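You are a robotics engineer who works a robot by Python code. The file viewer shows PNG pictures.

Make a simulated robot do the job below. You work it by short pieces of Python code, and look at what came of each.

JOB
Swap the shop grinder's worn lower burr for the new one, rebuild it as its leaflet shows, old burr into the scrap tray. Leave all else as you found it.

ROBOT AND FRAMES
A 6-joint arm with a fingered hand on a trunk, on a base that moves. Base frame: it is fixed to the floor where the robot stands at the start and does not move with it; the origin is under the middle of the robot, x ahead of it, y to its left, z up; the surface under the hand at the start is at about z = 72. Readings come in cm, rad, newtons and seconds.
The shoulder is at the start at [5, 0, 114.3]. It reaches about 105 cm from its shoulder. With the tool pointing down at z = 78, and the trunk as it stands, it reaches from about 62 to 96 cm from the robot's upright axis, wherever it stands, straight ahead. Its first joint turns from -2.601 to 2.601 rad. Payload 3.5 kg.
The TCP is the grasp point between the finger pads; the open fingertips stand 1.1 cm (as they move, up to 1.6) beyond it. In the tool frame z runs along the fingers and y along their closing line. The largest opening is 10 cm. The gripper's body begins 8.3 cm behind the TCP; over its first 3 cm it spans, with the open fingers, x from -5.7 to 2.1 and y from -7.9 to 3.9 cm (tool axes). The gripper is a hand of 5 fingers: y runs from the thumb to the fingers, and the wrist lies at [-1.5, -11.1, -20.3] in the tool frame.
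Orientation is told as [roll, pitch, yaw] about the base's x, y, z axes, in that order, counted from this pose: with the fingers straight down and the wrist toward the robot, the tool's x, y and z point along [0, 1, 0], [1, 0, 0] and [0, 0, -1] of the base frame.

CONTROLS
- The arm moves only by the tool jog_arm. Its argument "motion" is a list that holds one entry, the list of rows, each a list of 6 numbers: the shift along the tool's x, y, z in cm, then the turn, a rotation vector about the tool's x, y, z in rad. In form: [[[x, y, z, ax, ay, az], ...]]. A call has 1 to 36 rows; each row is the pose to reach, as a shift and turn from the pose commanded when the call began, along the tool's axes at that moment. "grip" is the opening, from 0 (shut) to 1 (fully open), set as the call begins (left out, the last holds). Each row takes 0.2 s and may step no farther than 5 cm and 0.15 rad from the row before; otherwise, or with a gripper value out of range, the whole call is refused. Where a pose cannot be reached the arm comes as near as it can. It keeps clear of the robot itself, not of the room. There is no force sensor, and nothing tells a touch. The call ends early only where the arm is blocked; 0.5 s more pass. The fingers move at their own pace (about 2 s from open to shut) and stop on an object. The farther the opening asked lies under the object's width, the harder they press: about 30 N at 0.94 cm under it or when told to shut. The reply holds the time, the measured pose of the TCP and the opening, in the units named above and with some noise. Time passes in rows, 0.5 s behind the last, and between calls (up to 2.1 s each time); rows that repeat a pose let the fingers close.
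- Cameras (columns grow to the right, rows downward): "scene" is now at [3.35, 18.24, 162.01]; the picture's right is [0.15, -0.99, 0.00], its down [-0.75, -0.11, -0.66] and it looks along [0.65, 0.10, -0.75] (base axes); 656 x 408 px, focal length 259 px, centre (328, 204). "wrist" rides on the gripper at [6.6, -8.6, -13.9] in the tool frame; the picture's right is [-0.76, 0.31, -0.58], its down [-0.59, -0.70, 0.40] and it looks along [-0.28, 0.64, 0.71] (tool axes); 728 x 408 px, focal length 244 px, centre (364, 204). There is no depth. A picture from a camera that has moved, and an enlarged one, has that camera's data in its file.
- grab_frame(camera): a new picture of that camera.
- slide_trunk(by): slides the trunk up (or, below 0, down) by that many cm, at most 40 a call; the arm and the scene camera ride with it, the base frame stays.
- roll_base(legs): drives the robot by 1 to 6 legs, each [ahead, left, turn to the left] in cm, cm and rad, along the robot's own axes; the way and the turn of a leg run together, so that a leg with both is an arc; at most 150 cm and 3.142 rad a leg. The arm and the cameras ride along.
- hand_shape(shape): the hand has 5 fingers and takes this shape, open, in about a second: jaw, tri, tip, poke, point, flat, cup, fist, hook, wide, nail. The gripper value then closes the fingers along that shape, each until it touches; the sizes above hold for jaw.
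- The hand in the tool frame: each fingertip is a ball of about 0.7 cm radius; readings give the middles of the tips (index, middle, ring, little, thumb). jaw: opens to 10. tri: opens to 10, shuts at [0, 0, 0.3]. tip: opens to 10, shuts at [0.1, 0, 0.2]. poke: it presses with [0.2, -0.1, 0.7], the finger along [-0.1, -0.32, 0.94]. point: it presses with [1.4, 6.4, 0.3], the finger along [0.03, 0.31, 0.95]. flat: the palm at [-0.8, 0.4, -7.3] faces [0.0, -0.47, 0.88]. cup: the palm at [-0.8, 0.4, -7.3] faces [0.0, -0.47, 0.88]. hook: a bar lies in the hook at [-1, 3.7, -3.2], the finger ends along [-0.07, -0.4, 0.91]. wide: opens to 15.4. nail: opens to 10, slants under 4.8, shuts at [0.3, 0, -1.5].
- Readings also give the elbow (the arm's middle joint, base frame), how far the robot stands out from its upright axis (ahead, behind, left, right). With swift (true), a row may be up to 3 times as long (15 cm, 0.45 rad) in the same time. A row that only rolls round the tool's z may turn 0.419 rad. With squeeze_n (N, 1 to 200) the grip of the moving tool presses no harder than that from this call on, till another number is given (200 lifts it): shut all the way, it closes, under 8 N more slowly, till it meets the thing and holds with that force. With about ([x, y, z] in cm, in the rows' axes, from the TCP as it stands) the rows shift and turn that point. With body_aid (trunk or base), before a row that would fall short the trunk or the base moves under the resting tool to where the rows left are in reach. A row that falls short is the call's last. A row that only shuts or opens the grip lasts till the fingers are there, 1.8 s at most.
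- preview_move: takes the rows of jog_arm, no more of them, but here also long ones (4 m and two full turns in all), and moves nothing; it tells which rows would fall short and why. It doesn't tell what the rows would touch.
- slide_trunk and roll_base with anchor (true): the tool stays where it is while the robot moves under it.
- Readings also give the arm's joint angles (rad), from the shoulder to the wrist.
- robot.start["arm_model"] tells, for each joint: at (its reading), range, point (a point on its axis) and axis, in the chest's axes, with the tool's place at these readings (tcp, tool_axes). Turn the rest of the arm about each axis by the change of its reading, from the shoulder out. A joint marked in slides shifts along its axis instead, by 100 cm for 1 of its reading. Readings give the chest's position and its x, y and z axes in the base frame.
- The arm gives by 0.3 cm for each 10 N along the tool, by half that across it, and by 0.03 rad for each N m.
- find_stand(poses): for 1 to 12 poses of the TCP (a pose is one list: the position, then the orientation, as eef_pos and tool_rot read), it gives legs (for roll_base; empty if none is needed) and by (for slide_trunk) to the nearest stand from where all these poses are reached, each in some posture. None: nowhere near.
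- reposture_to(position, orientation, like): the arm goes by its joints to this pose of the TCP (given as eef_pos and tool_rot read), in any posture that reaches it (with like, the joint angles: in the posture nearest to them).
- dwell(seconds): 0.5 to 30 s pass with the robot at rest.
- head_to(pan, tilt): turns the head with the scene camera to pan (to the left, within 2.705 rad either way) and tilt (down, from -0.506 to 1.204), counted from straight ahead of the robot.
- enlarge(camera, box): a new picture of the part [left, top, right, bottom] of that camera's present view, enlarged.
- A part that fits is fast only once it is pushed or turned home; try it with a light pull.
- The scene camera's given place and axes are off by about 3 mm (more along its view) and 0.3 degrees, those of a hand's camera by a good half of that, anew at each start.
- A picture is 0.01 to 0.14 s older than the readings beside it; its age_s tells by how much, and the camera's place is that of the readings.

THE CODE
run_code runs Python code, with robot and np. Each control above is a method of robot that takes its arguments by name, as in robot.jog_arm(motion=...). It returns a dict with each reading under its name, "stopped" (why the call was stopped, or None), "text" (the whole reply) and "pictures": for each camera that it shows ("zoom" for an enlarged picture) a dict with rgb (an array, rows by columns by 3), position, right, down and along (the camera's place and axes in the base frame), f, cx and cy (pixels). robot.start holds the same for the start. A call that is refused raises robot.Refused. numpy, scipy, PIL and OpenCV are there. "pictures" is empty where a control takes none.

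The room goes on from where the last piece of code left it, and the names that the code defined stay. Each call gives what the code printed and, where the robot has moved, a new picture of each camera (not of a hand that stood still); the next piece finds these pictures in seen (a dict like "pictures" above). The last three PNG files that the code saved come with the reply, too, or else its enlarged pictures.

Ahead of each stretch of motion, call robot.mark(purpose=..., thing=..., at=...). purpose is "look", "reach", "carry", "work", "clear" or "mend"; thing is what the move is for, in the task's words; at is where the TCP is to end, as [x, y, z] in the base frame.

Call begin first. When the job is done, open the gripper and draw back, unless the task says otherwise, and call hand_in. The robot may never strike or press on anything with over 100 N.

Request:
begin()

```text
The code runs in /workdir/runs/start0.
t: 0.0
eef_pos: [76.49, -10.91, 132.62]
tool_rot: [-0.001, -0.001, 0.0]
finger_gap: 10.0
shape: jaw
fingertips: [[0.58, 5.47, -0.06], [-1.02, 5.65, 0.36], [-2.81, 5.69, 0.02], [-4.32, 5.24, -2.12], [-0.08, -5.75, 0.32]]
joint angles: [0.202, 2.133, 0.0, 0.246, 0.122, -1.497, -0.171]
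elbow: [56.91, -10.73, 147.66]
trunk travel left (down, up): [-63.8, 7.2]
robot x, y, heading: [0.04, 0.14, 0.001]
stands out: [83.6, 31.2, 31.0, 31.0]
chest position: [0.03, 0.07, 114.31]
chest axes: [[1.0, 0.0, -0.0009], [0.0, 1.0, -0.0004], [0.0009, 0.0004, 1.0]]
head pan, tilt: [0.152, 0.853]
at 0 s; pictures: scene, wrist
```

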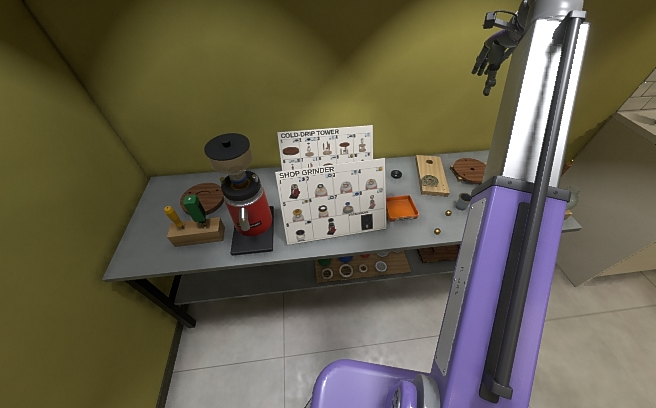

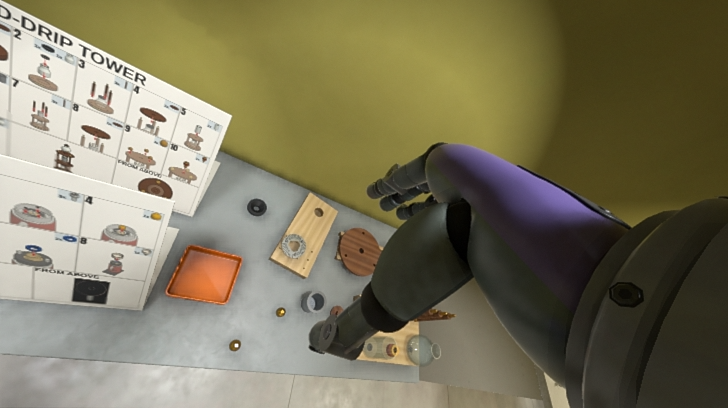

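```python
print(robot.start.keys())
print(robot.start['arm_model'])
from PIL import Image
def save(p,name): Image.fromarray(p['rgb']).save(name)
r=robot.enlarge(camera='scene', box=[270,150,400,250])
print(r['text']); print(r['pictures']['zoom']['rgb'].shape)
save(r['pictures']['zoom'],'a.png')
r=robot.enlarge(camera='scene', box=[150,125,310,265]);save(r['pictures']['zoom'],'b.png')
r=robot.enlarge(camera='scene', box=[370,145,500,245]);save(r['pictures']['zoom'],'c.png')
```

```text
dict_keys(['stopped', 'text', 't', 'eef_pos', 'tool_rot', 'finger_gap', 'shape', 'fingertips', 'joint angles', 'elbow', 'trunk travel left (down, up)', 'robot x, y, heading', 'stands out', 'chest position', 'chest axes', 'head pan, tilt', 'pictures', 'arm_model'])
{'at': [0.20228, 2.13279, 0.0, 0.24696, 0.12147, -1.49732, -0.17139], 'range': [[-2.56563, 2.56563], [0.66323, 2.40855], [0.0, 0.0], [0.0, 0.33161], [-2.86234, 2.86234], [-2.00713, 2.00713], [-3.00197, 3.00197]], 'point': [[4.91, -0.04, -12.96], [4.9, -0.04, 0.04], [34.72, -6.17, 19.24], [56.84, -10.72, 33.48], [56.84, -10.72, 33.48], [65.12, -12.42, 38.82], [69.04, -12.42, 33.63]], 'axis': [[0.0009, 0.0004, -1.0], [-0.201, -0.9796, -0.0006], [0.0, 0.0, 0.0], [0.8285, -0.1703, 0.5335], [0.8285, -0.1703, 0.5335], [-0.1361, -0.9853, -0.1031], [0.6026, 0.0002, -0.7981]], 'slides': [False, False, False, True, False, False, False], 'tcp': [76.26, -10.91, 18.53], 'tool_axes': [[0.0, 1.0, 0.0003], [1.0, 0.0, 0.001], [0.001, 0.0003, -1.0]]}
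4.08 times; it has an f, cx and cy of its own
(408, 656, 3)
at 0 s; pictures: a.png, b.png, c.png
```

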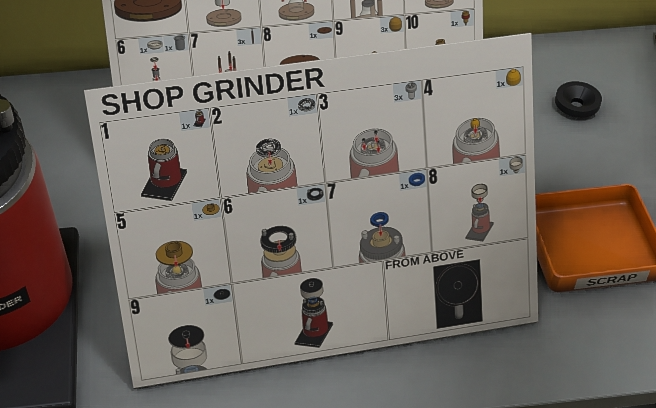

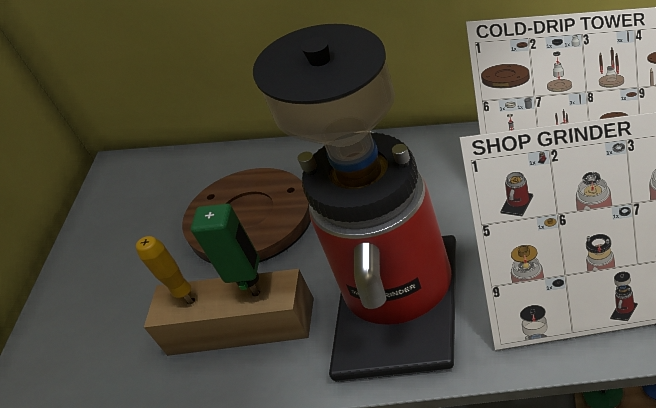

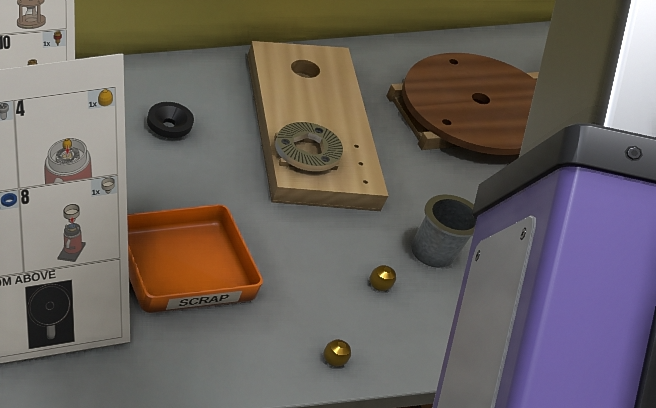

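```python
def zoom(cam,box,name=None,scale=1):
    r=robot.enlarge(camera=cam, box=list(box)); p=r['pictures']['zoom']
    if name:
        im=Image.fromarray(p['rgb'])
        if scale!=1: im=im.resize((int(im.width*scale),int(im.height*scale)),Image.BICUBIC)
        im.save(name)
    return p
zoom('scene',[275,170,335,210],'a.png',1.6)
zoom('scene',[328,163,388,203],'b.png',1.6)
zoom('scene',[275,195,345,245],'c.png',1.6)
```

```text
at 0 s; pictures: a.png, b.png, c.png
```

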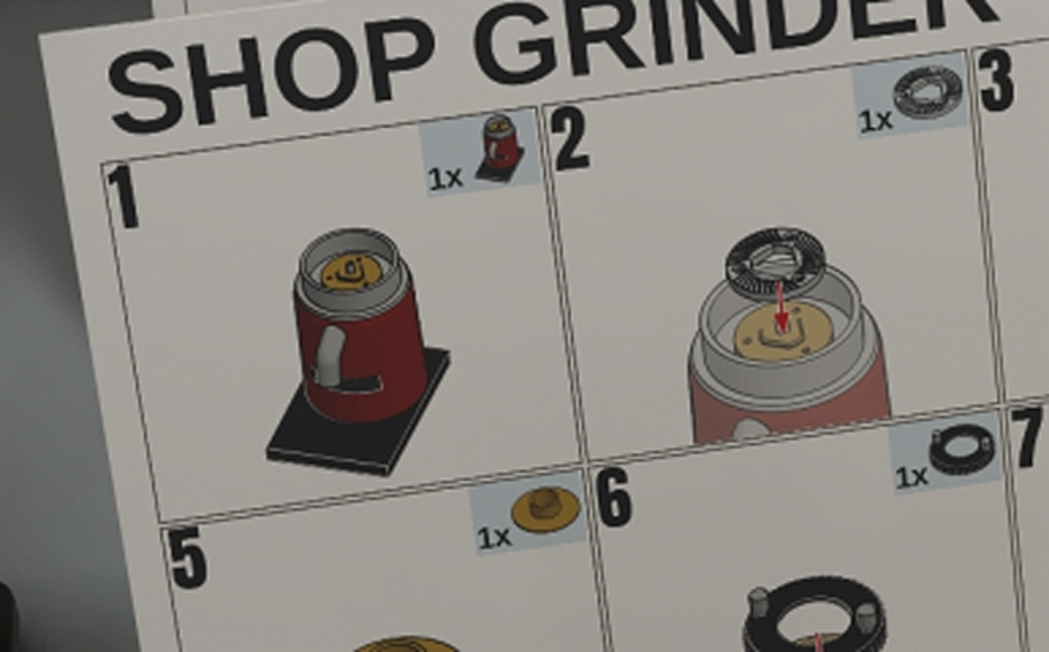

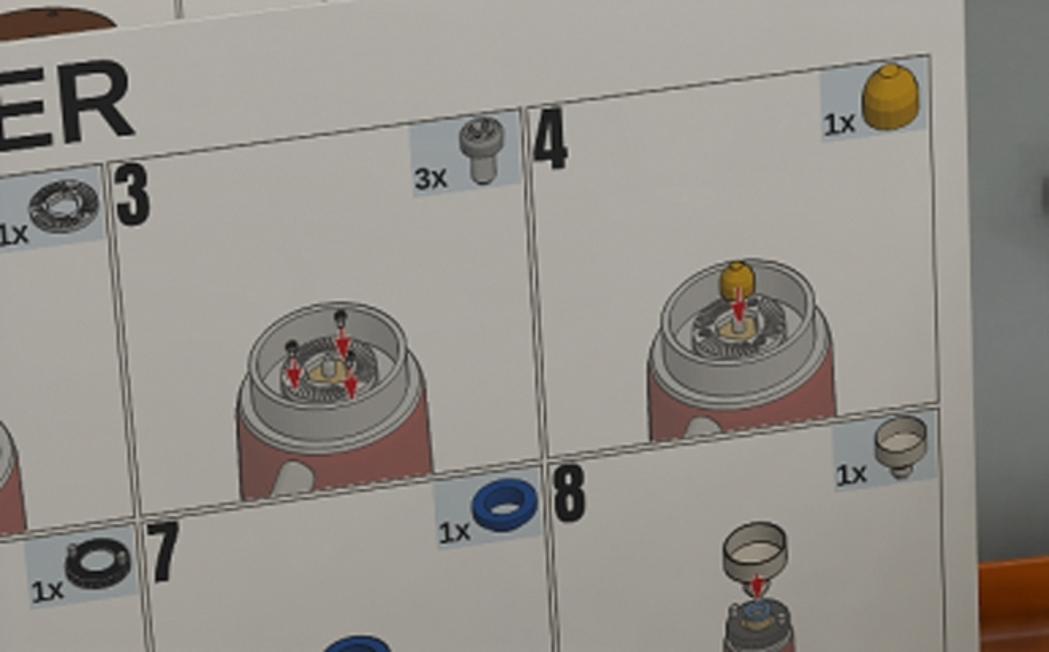

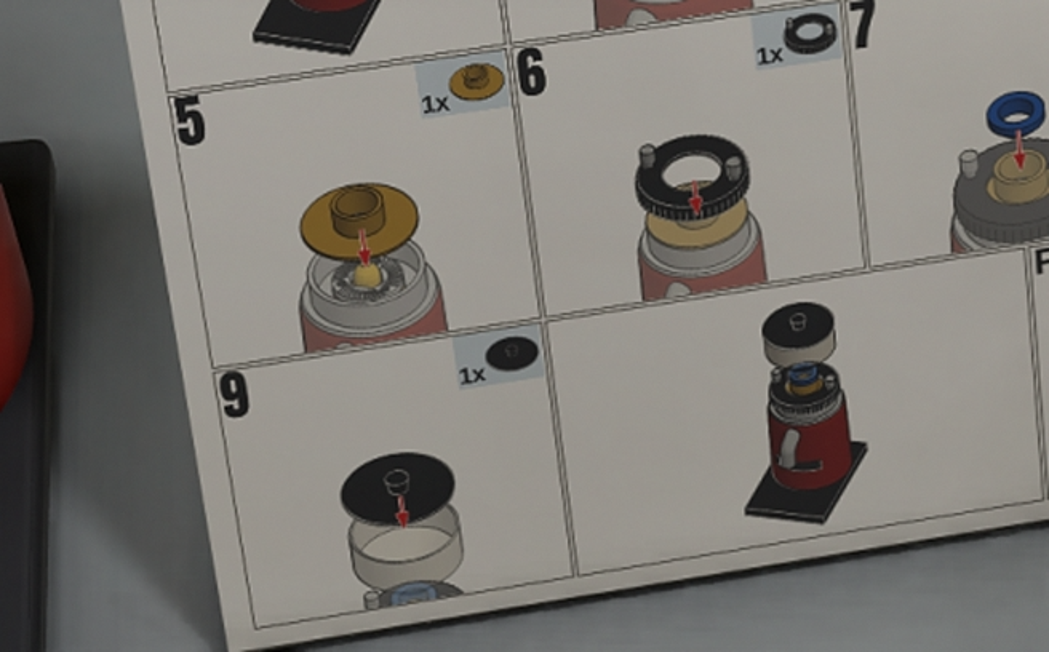

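```python
zoom('scene',[328,190,392,235],'a.png',1.6)
zoom('scene',[200,128,280,208],'b.png',1.8)
zoom('scene',[155,180,235,255],'c.png',1.8)
```

```text
at 0 s; pictures: a.png, b.png, c.png
```

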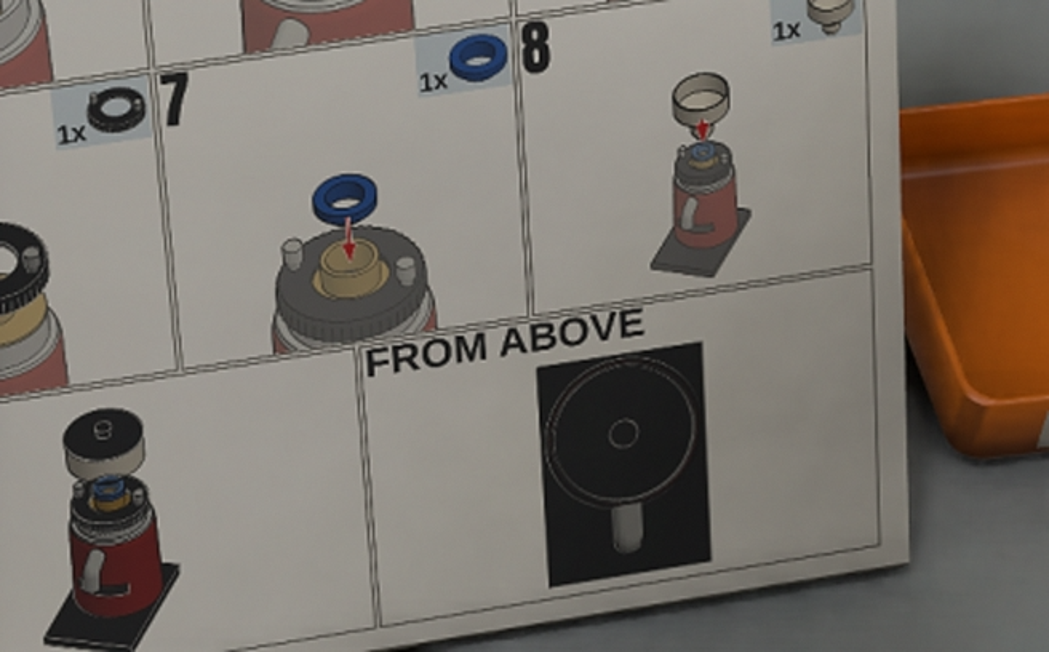

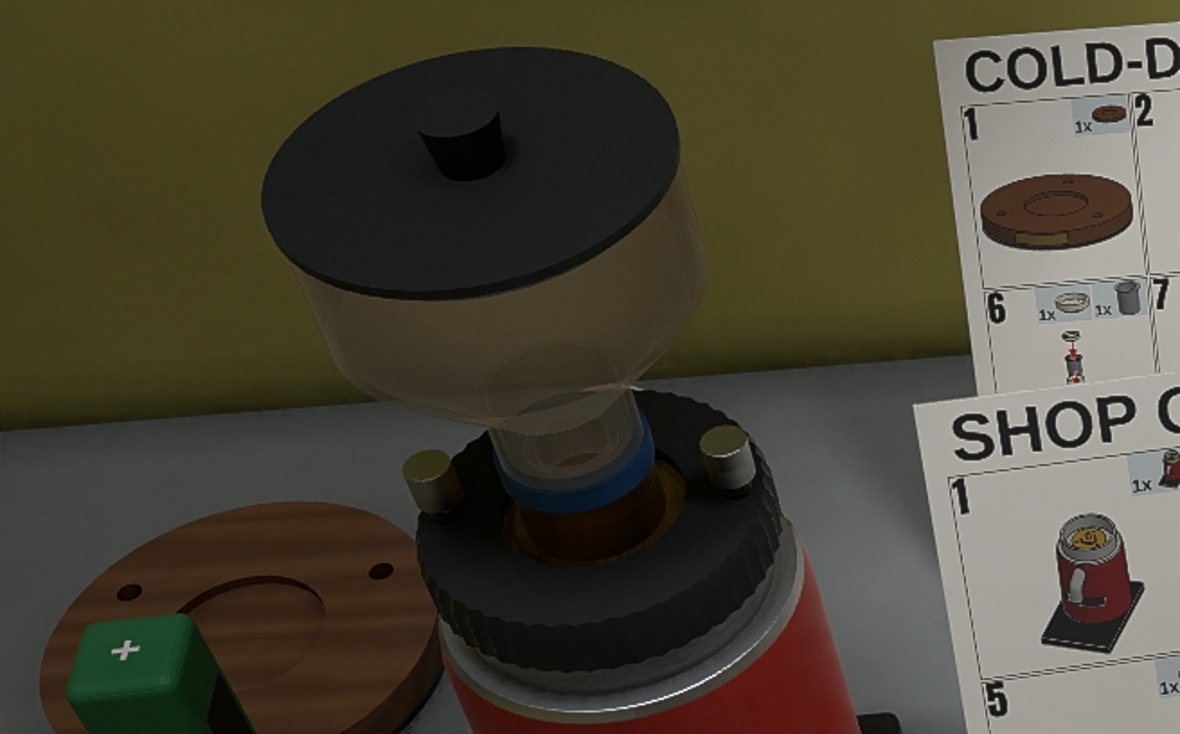

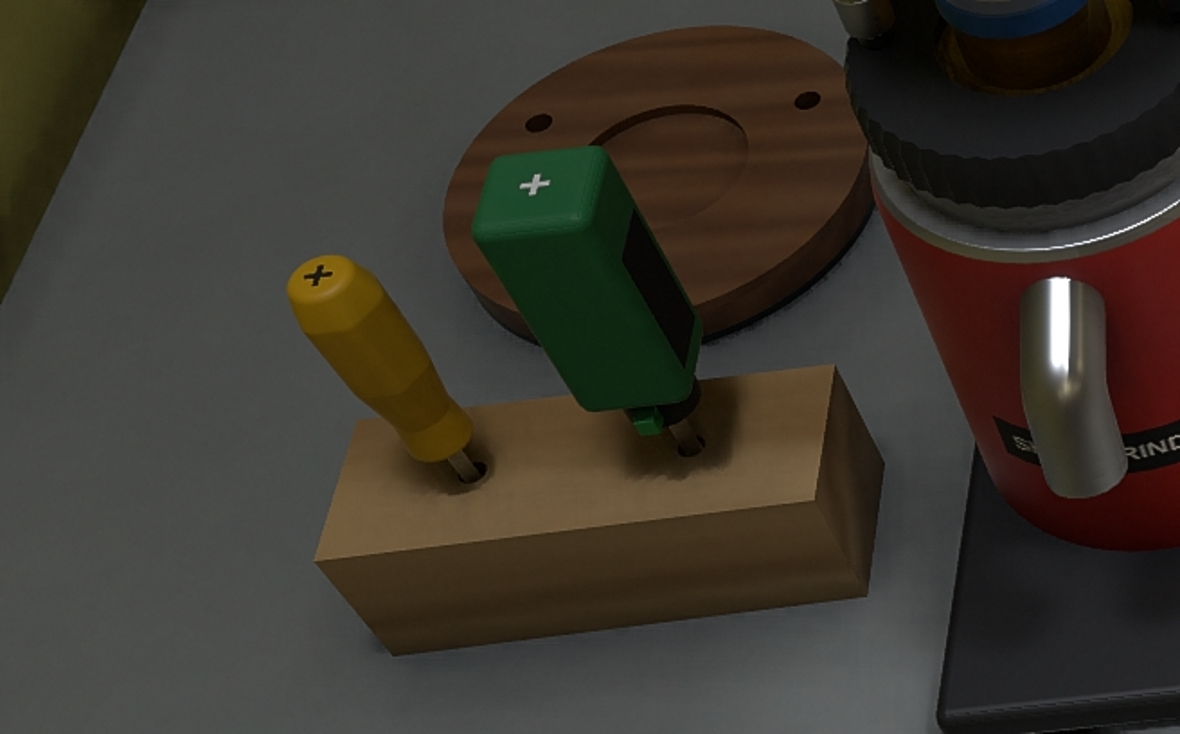

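```python
zoom('scene',[305,235,465,295],'a.png',1.6)
zoom('wrist',[240,180,400,300],'b.png',1.6)
zoom('scene',[410,150,460,200],'c.png',1.8)
```

```text
at 0 s; pictures: a.png, b.png, c.png
```

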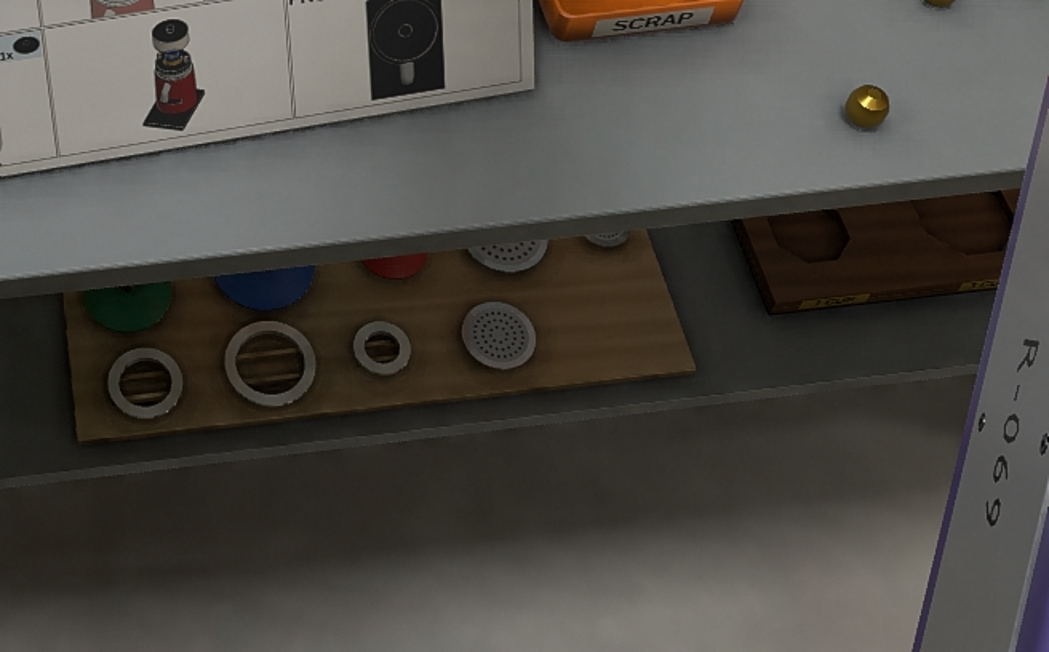

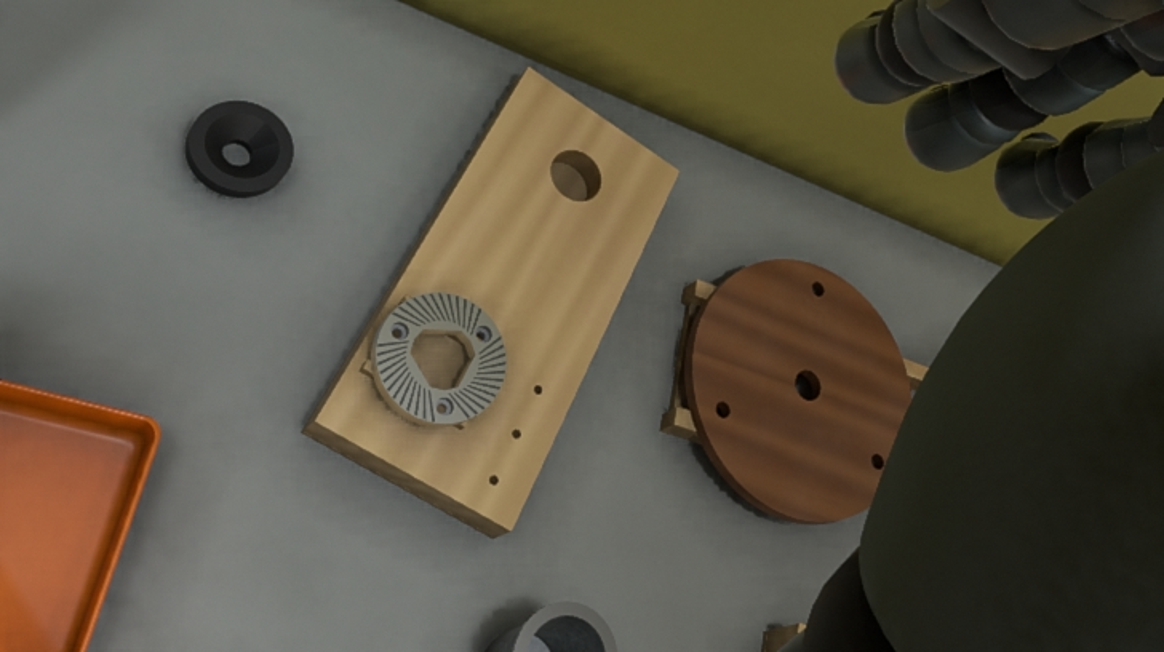

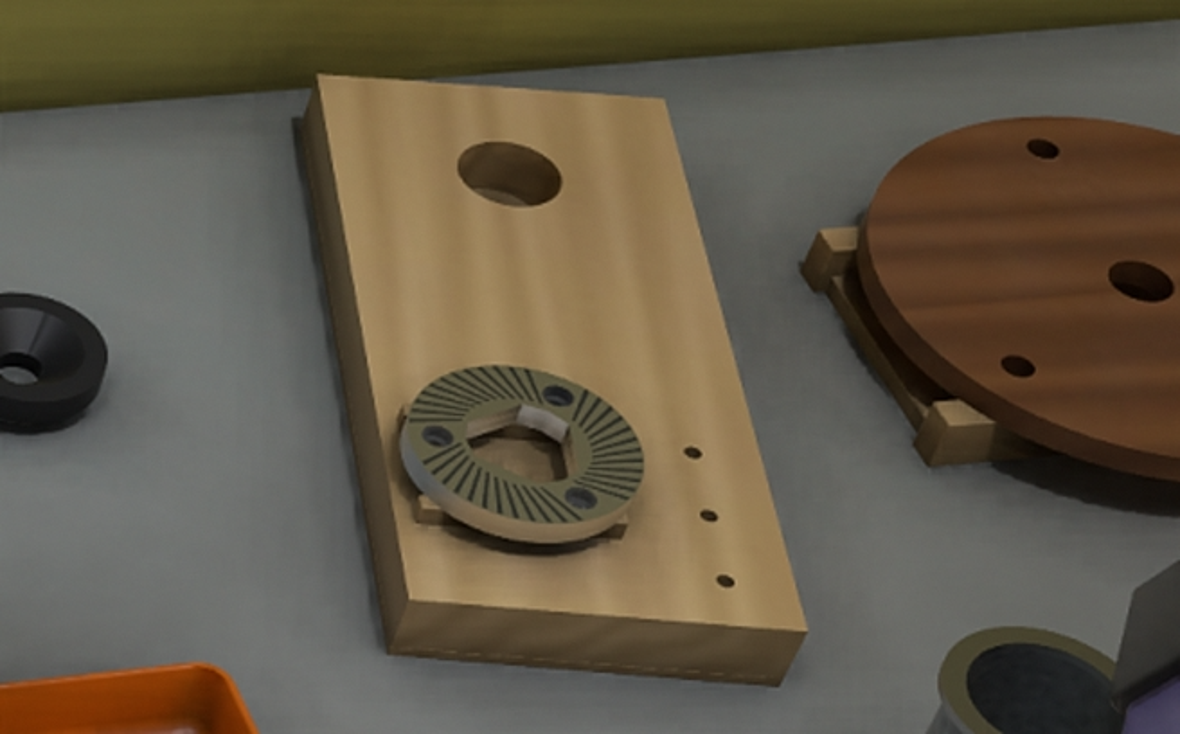

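```python
from scipy.spatial.transform import Rotation as Rot
from scipy.optimize import least_squares
import cv2
np.set_printoptions(precision=2,suppress=True,linewidth=160)
def ray(p,u,v):
    d=np.array(p['along'])+np.array(p['right'])*(u-p['cx'])/p['f']+np.array(p['down'])*(v-p['cy'])/p['f']
    return np.array(p['position'],float),d/np.linalg.norm(d)
def onz(p,u,v,z):
    o,d=ray(p,u,v); return o+d*(z-o[2])/d[2]
def proj(p,X):
    X=np.asarray(X,float)-np.array(p['position'])
    a=X@np.array(p['along'])
    return np.stack([p['cx']+p['f']*(X@np.array(p['right']))/a, p['cy']+p['f']*(X@np.array(p['down']))/a],-1)
def tri(*rs):
    A=np.zeros((3,3));b=np.zeros(3)
    for o,d in rs:
        M=np.eye(3)-np.outer(d,d);A+=M;b+=M@o
    X=np.linalg.solve(A,b)
    return X,[float(np.linalg.norm(np.cross(X-o,d))) for o,d in rs]
def zoom(cam,box,name=None,scale=1):
    r=robot.enlarge(camera=cam, box=[float(b) for b in box]); p=dict(r['pictures']['zoom'])
    if scale!=1:
        im=Image.fromarray(p['rgb']); w,h=im.size
        im=im.resize((int(round(w*scale)),int(round(h*scale))),Image.BICUBIC)
        p['rgb']=np.array(im); p['f']*=scale; p['cx']*=scale; p['cy']*=scale
    if name: save(p,name)
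    return p
S0=robot.start['pictures']['scene'];W0=robot.start['pictures']['wrist']
for k in S0:
    if k!='rgb': print(k,S0[k],W0[k])
ps=zoom('scene',[410,150,460,200],None,1.8); pw=zoom('wrist',[240,180,400,300],None,1.6)
print({k:ps[k] for k in ps if k!='rgb'})
for nm,a,b in [('h1',(692,453),(538,389)),('h2',(708,516),(516,434)),('h3',(725,581),(494,480)),('big',(510,174),(576,175)),('cFL',(409,599),(314,420)),('cFR',(807,631),(512,531)),('cBL',(318,74),(528,67)),('cBR',(665,99),(679,171)),('bFL',(387,653),(304,433)),('bFR',(779,686),(494,538)),('s1',(437,435),(400,330)),('s2',(558,395),(484,333)),('s3',(581,497),(444,407))]:
    print(nm,*tri(ray(ps,*a),ray(pw,*b)))
```

```text
position [  3.35  18.24 162.01] [ 67.75  -4.26 146.54]
right [ 0.15 -0.99  0.  ] [ 0.31 -0.76  0.58]
down [-0.75 -0.11 -0.66] [-0.7  -0.59 -0.4 ]
along [ 0.65  0.1  -0.75] [ 0.64 -0.28 -0.71]
f 258.6 244.2
cx 328.0 364.0
cy 204.0 204.0
age_s 0.017 0.02
{'position': array([  3.35,  18.24, 162.01]), 'right': array([ 0.15, -0.99,  0.  ]), 'down': array([-0.75, -0.11, -0.66]), 'along': array([ 0.65,  0.1 , -0.75]), 'f': 3798.0, 'cx': -981.1800000000001, 'cy': 793.08, 'age_s': 0.017}
h1 [102.74 -23.2   73.57] [0.012697674556126694, 0.012697674556109446]
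h2 [ 99.55 -23.25  73.73] [9.842572404113024e-05, 9.842572402358685e-05]
h3 [ 96.54 -23.38  73.75] [0.000976768616325488, 0.0009767686163446583]
big [116.96 -18.72  73.32] [0.0654427393704141, 0.0654427393704249]
cFL [ 94.09 -13.1   73.85] [0.0705517980580336, 0.07055179805802922]
cFR [ 94.59 -25.66  73.8 ] [0.02645043561990931, 0.02645043561990351]
cBL [121.68 -12.23  73.4 ] [0.09067688318930264, 0.09067688318930543]
cBR [122.32 -24.86  73.22] [0.04612202592747423, 0.04612202592747431]
bFL [ 94.22 -13.25  71.14] [0.04424398953957126, 0.044243989539568325]
bFR [ 94.69 -25.7   71.11] [0.004847410801711294, 0.004847410801706662]
s1 [100.3  -14.14  75.4 ] [0.036028276645971156, 0.036028276645975764]
s2 [102.98 -18.33  75.3 ] [0.03107850840805711, 0.031078508408049356]
s3 [ 97.82 -18.43  75.58] [0.01770192978085499, 0.01770192978085629]
at 0 s; pictures: 014_zoom.png, 015_zoom.png
```

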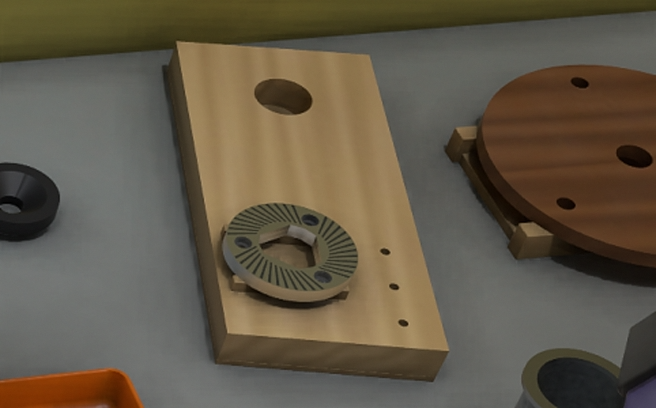

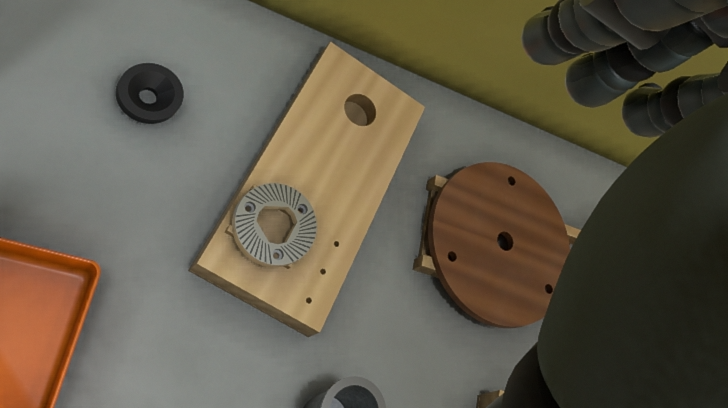

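```python
np.set_printoptions(precision=3,suppress=True,linewidth=160)
print([list(S0[k]) for k in ['position','right','down','along']])
print([list(W0[k]) for k in ['position','right','down','along']])
Z=71.5
pb=zoom('scene',[90,120,310,295],'a.png',2)
print(pb['f'],pb['cx'],pb['cy'])
pc=zoom('scene',[265,115,520,275],'b.png',2)
```

```text
[[np.float64(3.35), np.float64(18.24), np.float64(162.01)], [np.float64(0.1513), np.float64(-0.9885), np.float64(0.0002)], [np.float64(-0.746), np.float64(-0.1144), np.float64(-0.656)], [np.float64(0.6485), np.float64(0.0991), np.float64(-0.7547)]]
[[np.float64(67.75), np.float64(-4.26), np.float64(146.54)], [np.float64(0.3066), np.float64(-0.7569), np.float64(0.5771)], [np.float64(-0.7039), np.float64(-0.5885), np.float64(-0.3977)], [np.float64(0.6406), np.float64(-0.2842), np.float64(-0.7133)]]
1205.6 1252.8 391.6
at 0 s; pictures: a.png, b.png
```

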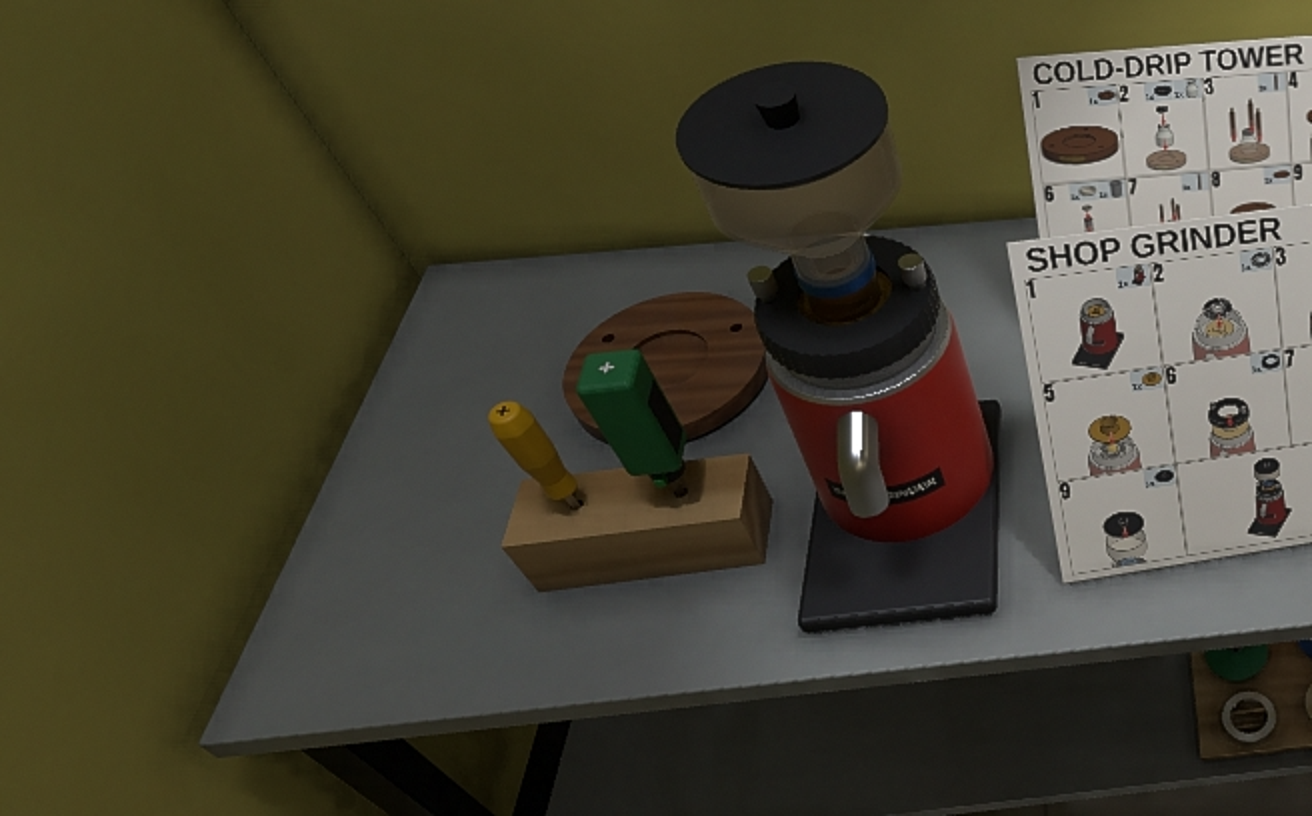

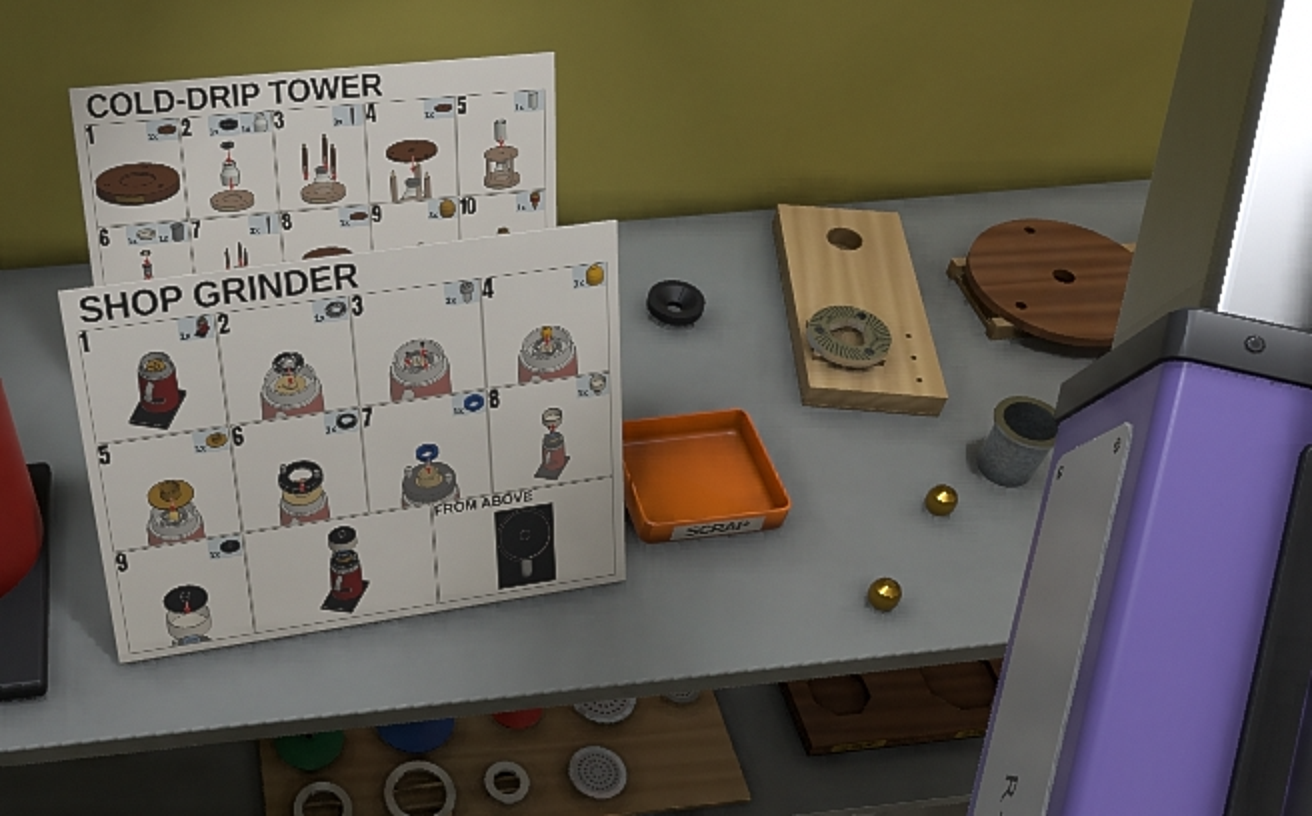

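```python
for nm,uv in [('tableFL',(201,742)),('tableBL',(428,266)),('front',(1300,627)),('back',(1030,218)),('baseFL',(802,632)),('baseFR',(996,613)),('blockFL',(540,590)),('blockFR',(764,563))]:
    print(nm,onz(pb,*uv,Z))
for nm,uv in [('leafL',(120,661)),('leafR',(625,580)),('front',(1000,645)),('back',(1150,180)),('trayFL',(645,543)),('trayFR',(782,529)),('ball',(884,603)),('ball2',(941,508)),('cup',(1005,460)),('blackring',(675,310))]:
    print(nm,onz(pc,*uv,Z))
for z in [90,95,100,105,110]:
    print(z,'knobtop',onz(pb,776,95,z),'lid',onz(pb,782,122,z),'pegL',onz(pb,761,278,z),'pegR',onz(pb,911,264,z))
print('base back R',onz(pb,999,401,Z+1.5))
for z in [88,92,96]:
    print(z,'green',onz(pb,606,368,z),'yel',onz(pb,503,411,z))
for z in [76,77,78,79]:
    print(z,'greenhole',onz(pb,681,492,z),'yelhole',onz(pb,575,505,z),'blkcorner',onz(pb,502,546,z),onz(pb,740,517,z))
for z in [90,95,100]:
    print(z,'leaftop',onz(pc,59,291,z),onz(pc,617,221,z),onz(pc,70,88,z),onz(pc,554,53,z))
```

```text
tableFL [ 32.037 107.095  71.5  ]
tableBL [ 85.45  122.039  71.5  ]
front [55.513 22.142 71.5  ]
back [103.138  59.124  71.5  ]
baseFL [48.644 63.814 71.5  ]
baseFR [52.914 48.09  71.5  ]
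blockFL [49.118 87.973 71.5  ]
blockFR [54.697 69.855 71.5  ]
leafL [56.903 43.171 71.5  ]
leafR [71.036  3.269 71.5  ]
front [ 69.132 -26.704  71.5  ]
back [134.757 -54.068  71.5  ]
trayFL [75.226  1.589 71.5  ]
trayFR [ 78.561 -10.153  71.5  ]
ball [ 71.929 -17.943  71.5  ]
ball2 [ 83.057 -24.124  71.5  ]
cup [ 89.69  -30.693  71.5  ]
blackring [105.341  -1.537  71.5  ]
90 knobtop [97.058 81.123 90.   ] lid [92.905 78.718 90.   ] pegL [71.63  71.561 90.   ] pegR [75.28  59.372 90.   ]
95 knobtop [90.552 76.757 95.   ] lid [86.687 74.519 95.   ] pegL [66.889 67.858 95.   ] pegR [70.285 56.516 95.   ]
100 knobtop [ 84.045  72.391 100.   ] lid [ 80.469  70.32  100.   ] pegL [ 62.148  64.156 100.   ] pegR [ 65.291  53.66  100.   ]
105 knobtop [ 77.538  68.025 105.   ] lid [ 74.25  66.12 105.  ] pegL [ 57.407  60.454 105.   ] pegR [ 60.296  50.804 105.   ]
110 knobtop [ 71.032  63.658 110.   ] lid [ 68.032  61.921 110.   ] pegL [ 52.666  56.752 110.   ] pegR [ 55.302  47.948 110.   ]
base back R [74.903 54.121 73.   ]
88 green [61.397 81.248 88.   ] yel [55.798 87.092 88.   ]
92 green [58.26  77.842 92.   ] yel [52.964 83.371 92.   ]
96 green [55.122 74.437 96.   ] yel [50.129 79.649 96.   ]
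76 greenhole [58.033 77.576 76.   ] yelhole [55.31  86.086 76.   ] blkcorner [50.386 90.019 76.   ] [56.287 71.293 76.   ]
77 greenhole [57.398 76.887 77.   ] yelhole [54.706 85.298 77.   ] blkcorner [49.84  89.185 77.   ] [55.672 70.676 77.   ]
78 greenhole [56.762 76.197 78.   ] yelhole [54.102 84.509 78.   ] blkcorner [49.293 88.35  78.   ] [55.056 70.059 78.   ]
79 greenhole [56.126 75.507 79.   ] yelhole [53.497 83.72  79.   ] blkcorner [48.746 87.516 79.   ] [54.441 69.443 79.   ]
90 leaftop [79.217 51.81  90.   ] [95.041  7.185 90.   ] [107.186  58.906  90.   ] [120.224  13.535  90.   ]
95 leaftop [73.949 49.479 95.   ] [88.674  7.953 95.   ] [99.977 56.082 95.   ] [112.109  13.862  95.   ]
100 leaftop [ 68.681  47.148 100.   ] [ 82.308   8.721 100.   ] [ 92.767  53.259 100.   ] [103.994  14.189 100.   ]
at 0 s; pictures: none, as the robot has not moved
```

```python
TH=np.arctan2(0.267,0.964)
E1=np.array([np.cos(TH),np.sin(TH),0]);E2=np.array([-np.sin(TH),np.cos(TH),0]);EZ=np.array([0,0,1.])
def ab(a,b,z): return a*E1+b*E2+z*EZ
def toab(X): X=np.asarray(X);return np.array([X@E1,X@E2,X[2]])
def ortho(p,z,arange,brange,s=8,grid=10):
    A=np.arange(arange[1],arange[0],-1/s);B=np.arange(brange[1],brange[0],-1/s)
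    aa,bb=np.meshgrid(A,B,indexing='ij')
    X=aa[...,None]*E1+bb[...,None]*E2+z*EZ
    uv=proj(p,X).astype(np.float32)
    im=cv2.remap(p['rgb'],uv[...,0]-.5,uv[...,1]-.5,cv2.INTER_CUBIC).copy()
    if grid:
        for a in np.arange(np.ceil(arange[0]/grid)*grid,arange[1],grid):
            r=int(round((arange[1]-a)*s));cv2.line(im,(0,r),(im.shape[1],r),(0,255,255),1);cv2.putText(im,'%g'%a,(2,r-2),0,.45,(255,255,0),1)
        for b in np.arange(np.ceil(brange[0]/grid)*grid,brange[1],grid):
            c=int(round((brange[1]-b)*s));cv2.line(im,(c,0),(c,im.shape[0]),(0,255,255),1);cv2.putText(im,'%g'%b,(c+2,12),0,.45,(255,255,0),1)
    return im
pw=zoom('wrist',[130,150,470,400],None,2)
Image.fromarray(ortho(pw,71.5,(52,120),(-95,0),12)).save('a.png')
Image.fromarray(ortho(pb,71.5,(52,120),(10,100),12)).save('b.png')
```

```text
at 0 s; pictures: a.png, b.png
```

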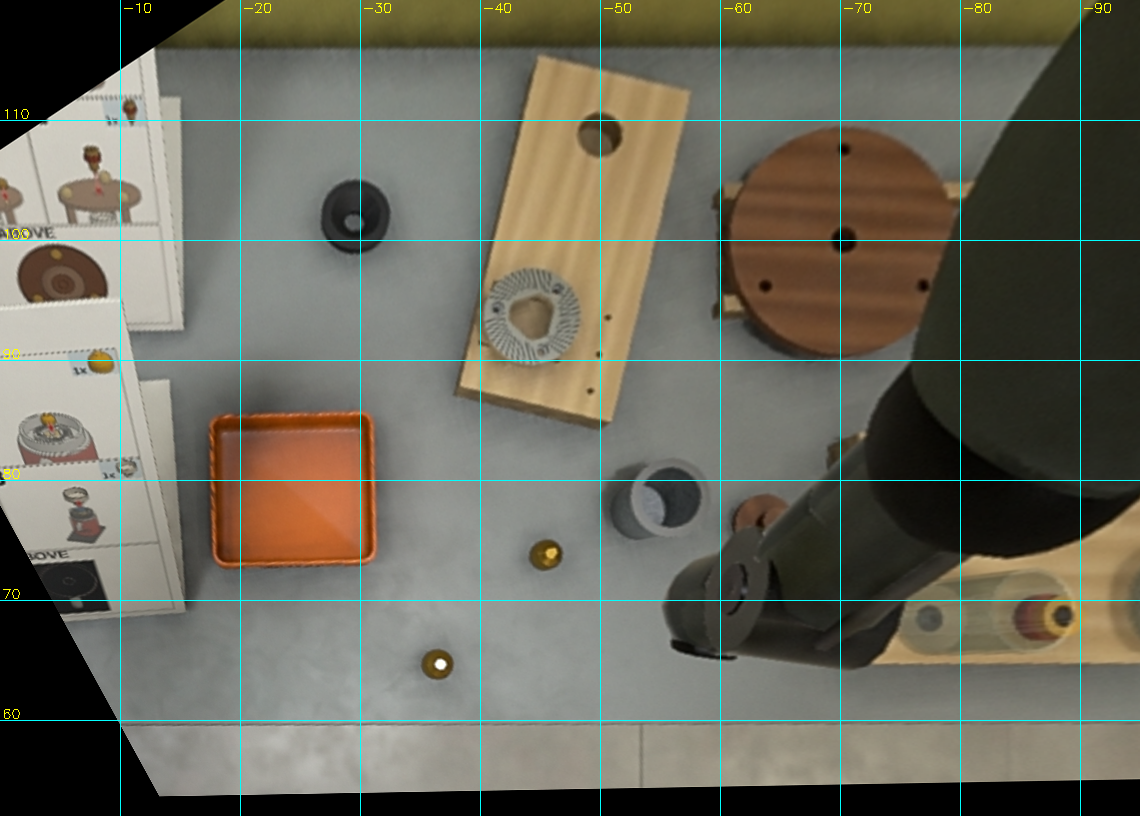

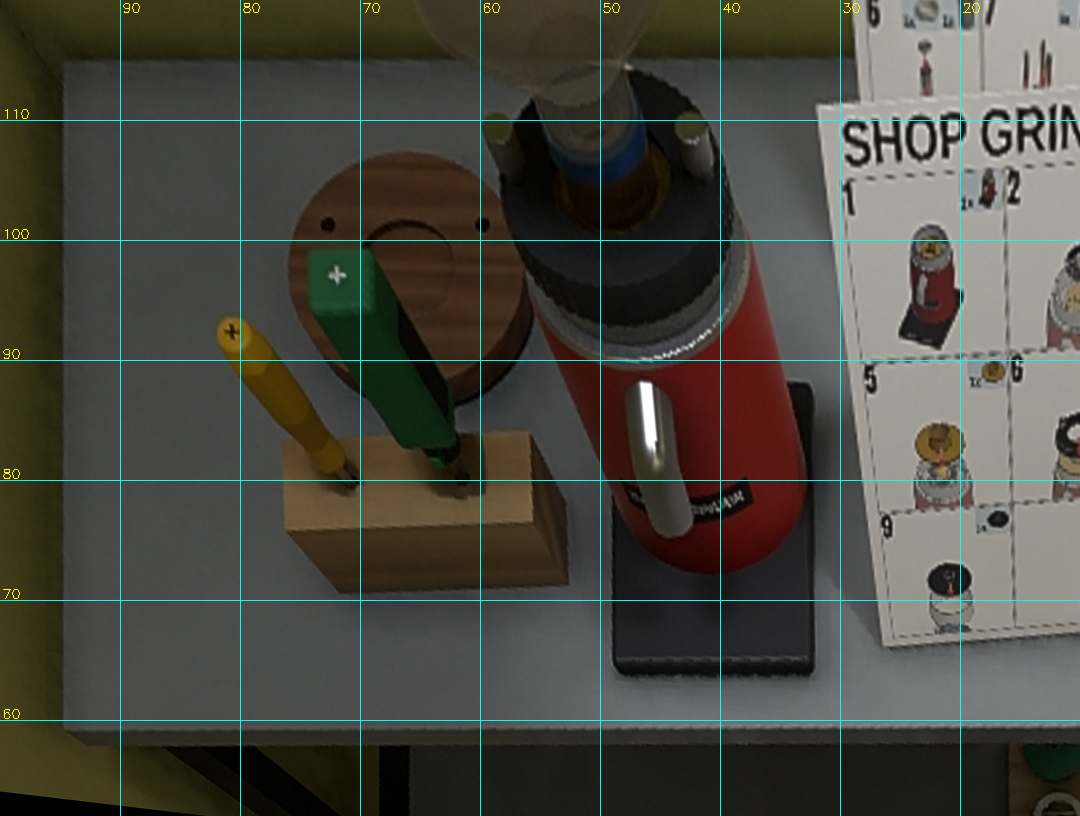

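```python
print('leaf top R',toab(tri(ray(pc,617,221),ray(W0,174,201))[0]), 'cold top R',toab(tri(ray(pc,554,53),ray(W0,232,116))[0]),'leaf bottom R',toab(tri(ray(pc,625,580),ray(W0,141,309))[0]))
R0=np.array([[0,1,0],[1,0,0],[0,0,-1.]]).T
def rpy2R(r): return Rot.from_euler('xyz',r).as_matrix()@R0
def R2rpy(R): return Rot.from_matrix(R@R0.T).as_euler('xyz')
def Ryaw(y,pitch=0,roll=0): return rpy2R([roll,pitch,y])
AM=robot.start['arm_model']
def fk(q):
    R=np.eye(3);t=np.zeros(3)
    for i in range(7):
        ax=np.array(AM['axis'][i]);pt=np.array(AM['point'][i]);d=q[i]-AM['at'][i]
        if np.linalg.norm(ax)<.5: continue
        if AM['slides'][i]: Ri=np.eye(3);ti=ax*100*d
        else: Ri=Rot.from_rotvec(ax/np.linalg.norm(ax)*d).as_matrix();ti=pt-Ri@pt
        t=R@ti+t;R=R@Ri
    return R@np.array(AM['tcp'])+t,R@np.array(AM['tool_axes']).T
WR=np.array([-1.5,-11.1,-20.3]);H7=np.array([0.0,0.6026,0.7981])
def armq(P,R,sh,head):
    w=P+R@WR;d=w-sh;L=np.linalg.norm(d);u=d/L
    az=np.arctan2(d[1],d[0])-head;el=np.arcsin(u[2])
    h=R@H7;bend=np.arccos(np.clip(u@h,-1,1))
    return dict(L=round(L,1),az=round(az,2),el=round(el,2),bend=round(bend,2))
sh=ab(28,-5,118)
for nm,X in dict(lid=(78.2,40.4,114),collar=(78.2,40.4,96),green=(75.5,58.5,90),hole=(108,-49.5,86),screw=(92.8,-49.8,90),burr=(92.2,-43.2,75),tray=(79,-26,76),P1=(66,-26,75),P2=(66,-52,75),P3=(92.5,-24,75),P4=(80,-37.5,75),fr=(65,60,73)).items():
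    P=ab(*X);az=np.arctan2(*(P-sh)[1::-1])
    print(nm,round(az,2),[ (armq(P,Ryaw(az+d),sh,TH)['L'],armq(P,Ryaw(az+d),sh,TH)['bend']) for d in (-2.2,-1.2,0,1.2,2.2)])
```

```text
leaf top R [ 84.031 -14.357  98.163] cold top R [107.706 -15.12   97.802] leaf bottom R [ 69.108 -15.395  72.096]
lid 1.01 [(np.float64(75.4), np.float64(2.19)), (np.float64(65.1), np.float64(1.65)), (np.float64(58.9), np.float64(1.2)), (np.float64(67.9), np.float64(1.64)), (np.float64(77.6), np.float64(2.17))]
collar 1.01 [(np.float64(73.7), np.float64(1.98)), (np.float64(63.1), np.float64(1.42)), (np.float64(56.6), np.float64(0.89)), (np.float64(66.0), np.float64(1.43)), (np.float64(75.9), np.float64(1.97))]
green 1.2 [(np.float64(85.5), np.float64(1.91)), (np.float64(74.9), np.float64(1.35)), (np.float64(68.6), np.float64(0.81)), (np.float64(77.8), np.float64(1.35)), (np.float64(87.8), np.float64(1.9))]
hole -0.24 [(np.float64(98.1), np.float64(1.88)), (np.float64(87.5), np.float64(1.31)), (np.float64(81.3), np.float64(0.78)), (np.float64(90.3), np.float64(1.32)), (np.float64(100.3), np.float64(1.87))]
screw -0.33 [(np.float64(85.0), np.float64(1.91)), (np.float64(74.4), np.float64(1.35)), (np.float64(68.1), np.float64(0.81)), (np.float64(77.3), np.float64(1.35)), (np.float64(87.2), np.float64(1.9))]
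burr -0.27 [(np.float64(83.8), np.float64(1.75)), (np.float64(73.6), np.float64(1.18)), (np.float64(67.6), np.float64(0.58)), (np.float64(76.4), np.float64(1.2)), (np.float64(85.9), np.float64(1.75))]
tray -0.12 [(np.float64(65.0), np.float64(1.71)), (np.float64(55.1), np.float64(1.15)), (np.float64(49.1), np.float64(0.47)), (np.float64(57.9), np.float64(1.17)), (np.float64(67.0), np.float64(1.7))]
P1 -0.23 [(np.float64(54.7), np.float64(1.64)), (np.float64(45.3), np.float64(1.09)), (np.float64(39.5), np.float64(0.31)), (np.float64(47.9), np.float64(1.12)), (np.float64(56.6), np.float64(1.64))]
P2 -0.62 [(np.float64(70.3), np.float64(1.71)), (np.float64(60.3), np.float64(1.15)), (np.float64(54.3), np.float64(0.49)), (np.float64(63.1), np.float64(1.17)), (np.float64(72.3), np.float64(1.71))]
P3 -0.02 [(np.float64(76.7), np.float64(1.73)), (np.float64(66.6), np.float64(1.17)), (np.float64(60.6), np.float64(0.54)), (np.float64(69.3), np.float64(1.18)), (np.float64(78.8), np.float64(1.73))]
P4 -0.29 [(np.float64(71.1), np.float64(1.72)), (np.float64(61.1), np.float64(1.15)), (np.float64(55.1), np.float64(0.5)), (np.float64(63.9), np.float64(1.17)), (np.float64(73.1), np.float64(1.71))]
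fr 1.32 [(np.float64(84.4), np.float64(1.73)), (np.float64(74.3), np.float64(1.16)), (np.float64(68.3), np.float64(0.55)), (np.float64(77.1), np.float64(1.18)), (np.float64(86.5), np.float64(1.73))]
at 0 s; pictures: none, as the robot has not moved
```

```python
tgt=ab(23,-5,0)[:2]; th=TH
V=np.array([[np.sin(th),-(1-np.cos(th))],[1-np.cos(th),np.sin(th)]])/th
leg=np.linalg.solve(V,tgt); print(tgt,leg)
LOG=[]
def info(r):
    print('t',r['t'],'stopped',r['stopped'],'pos',r['eef_pos'],'ab',toab(r['eef_pos']),'rot',r['tool_rot'],'gap',r['finger_gap'],'\n q',r['joint angles'],'chest',r['chest position'],'robot',r['robot x, y, heading'])
robot.mark(purpose='reach',thing='grinder lid',at=list(ab(78.2,40.4,114)))
r=robot.roll_base(legs=[[float(leg[0]),float(leg[1]),float(th)]]); last=r
print(r['text'])
```

```text
[23.5    1.321] [23.535 -1.862]
t: 2.2
eef_pos: [99.99, 11.62, 132.6]
tool_rot: [-0.003, 0.002, 0.272]
finger_gap: 10.0
shape: jaw
fingertips: [[0.58, 5.47, -0.06], [-1.02, 5.65, 0.36], [-2.81, 5.69, 0.02], [-4.32, 5.24, -2.12], [-0.08, -5.75, 0.32]]
joint angles: [0.201, 2.133, 0.0, 0.248, 0.12, -1.497, -0.171]
elbow: [81.13, 6.59, 148.02]
trunk travel left (down, up): [-63.8, 7.2]
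robot x, y, heading: [23.32, 1.37, 0.278]
stands out: [83.7, 35.2, 31.0, 31.0]
chest position: [23.35, 1.42, 114.25]
chest axes: [[0.9632, 0.2686, -0.0011], [-0.2686, 0.9632, -0.0004], [0.0009, 0.0006, 1.0]]
head pan, tilt: [0.152, 0.853]
at 2 s; pictures: scene, wrist
```

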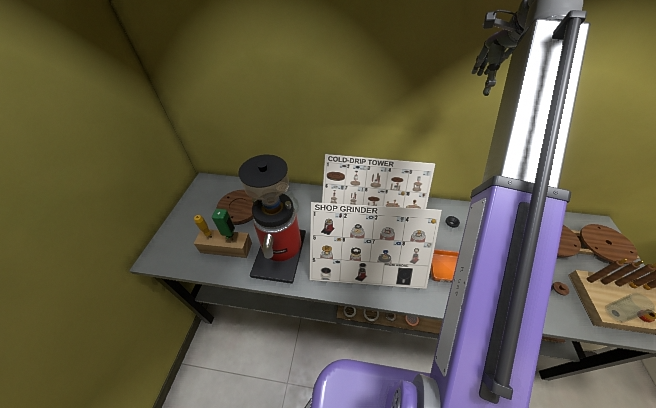

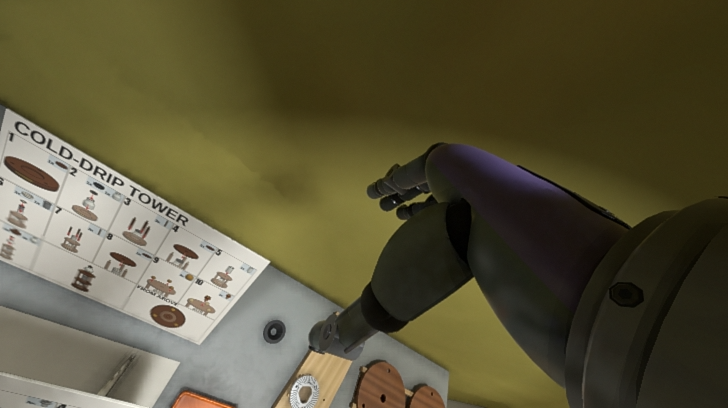

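```python
for i in range(3):
    g=robot.grab_frame(camera='scene'); p=g['pictures']['scene']; print(p['position'],list(map(float,p['along'])),list(map(float,p['right'])),g.get('eef_pos'), list(g.keys()))
S1=p
g1=zoom('scene',[215,150,320,218],'a.png',2)
g2=zoom('scene',[222,192,327,285],'b.png',2)
g3=zoom('scene',[170,200,270,262],'c.png',2)
```

```text
[ 21.62  19.84 162.  ] [0.5979, 0.2696, -0.7548] [0.4113, -0.9115, 0.0002] None ['stopped', 'text', 'taken', 'pictures']
[ 21.62  19.84 162.  ] [0.5979, 0.2696, -0.7548] [0.4113, -0.9115, 0.0002] None ['stopped', 'text', 'taken', 'pictures']
[ 21.62  19.84 162.  ] [0.5979, 0.2696, -0.7548] [0.4113, -0.9115, 0.0002] None ['stopped', 'text', 'taken', 'pictures']
at 2 s; pictures: a.png, b.png, c.png
```

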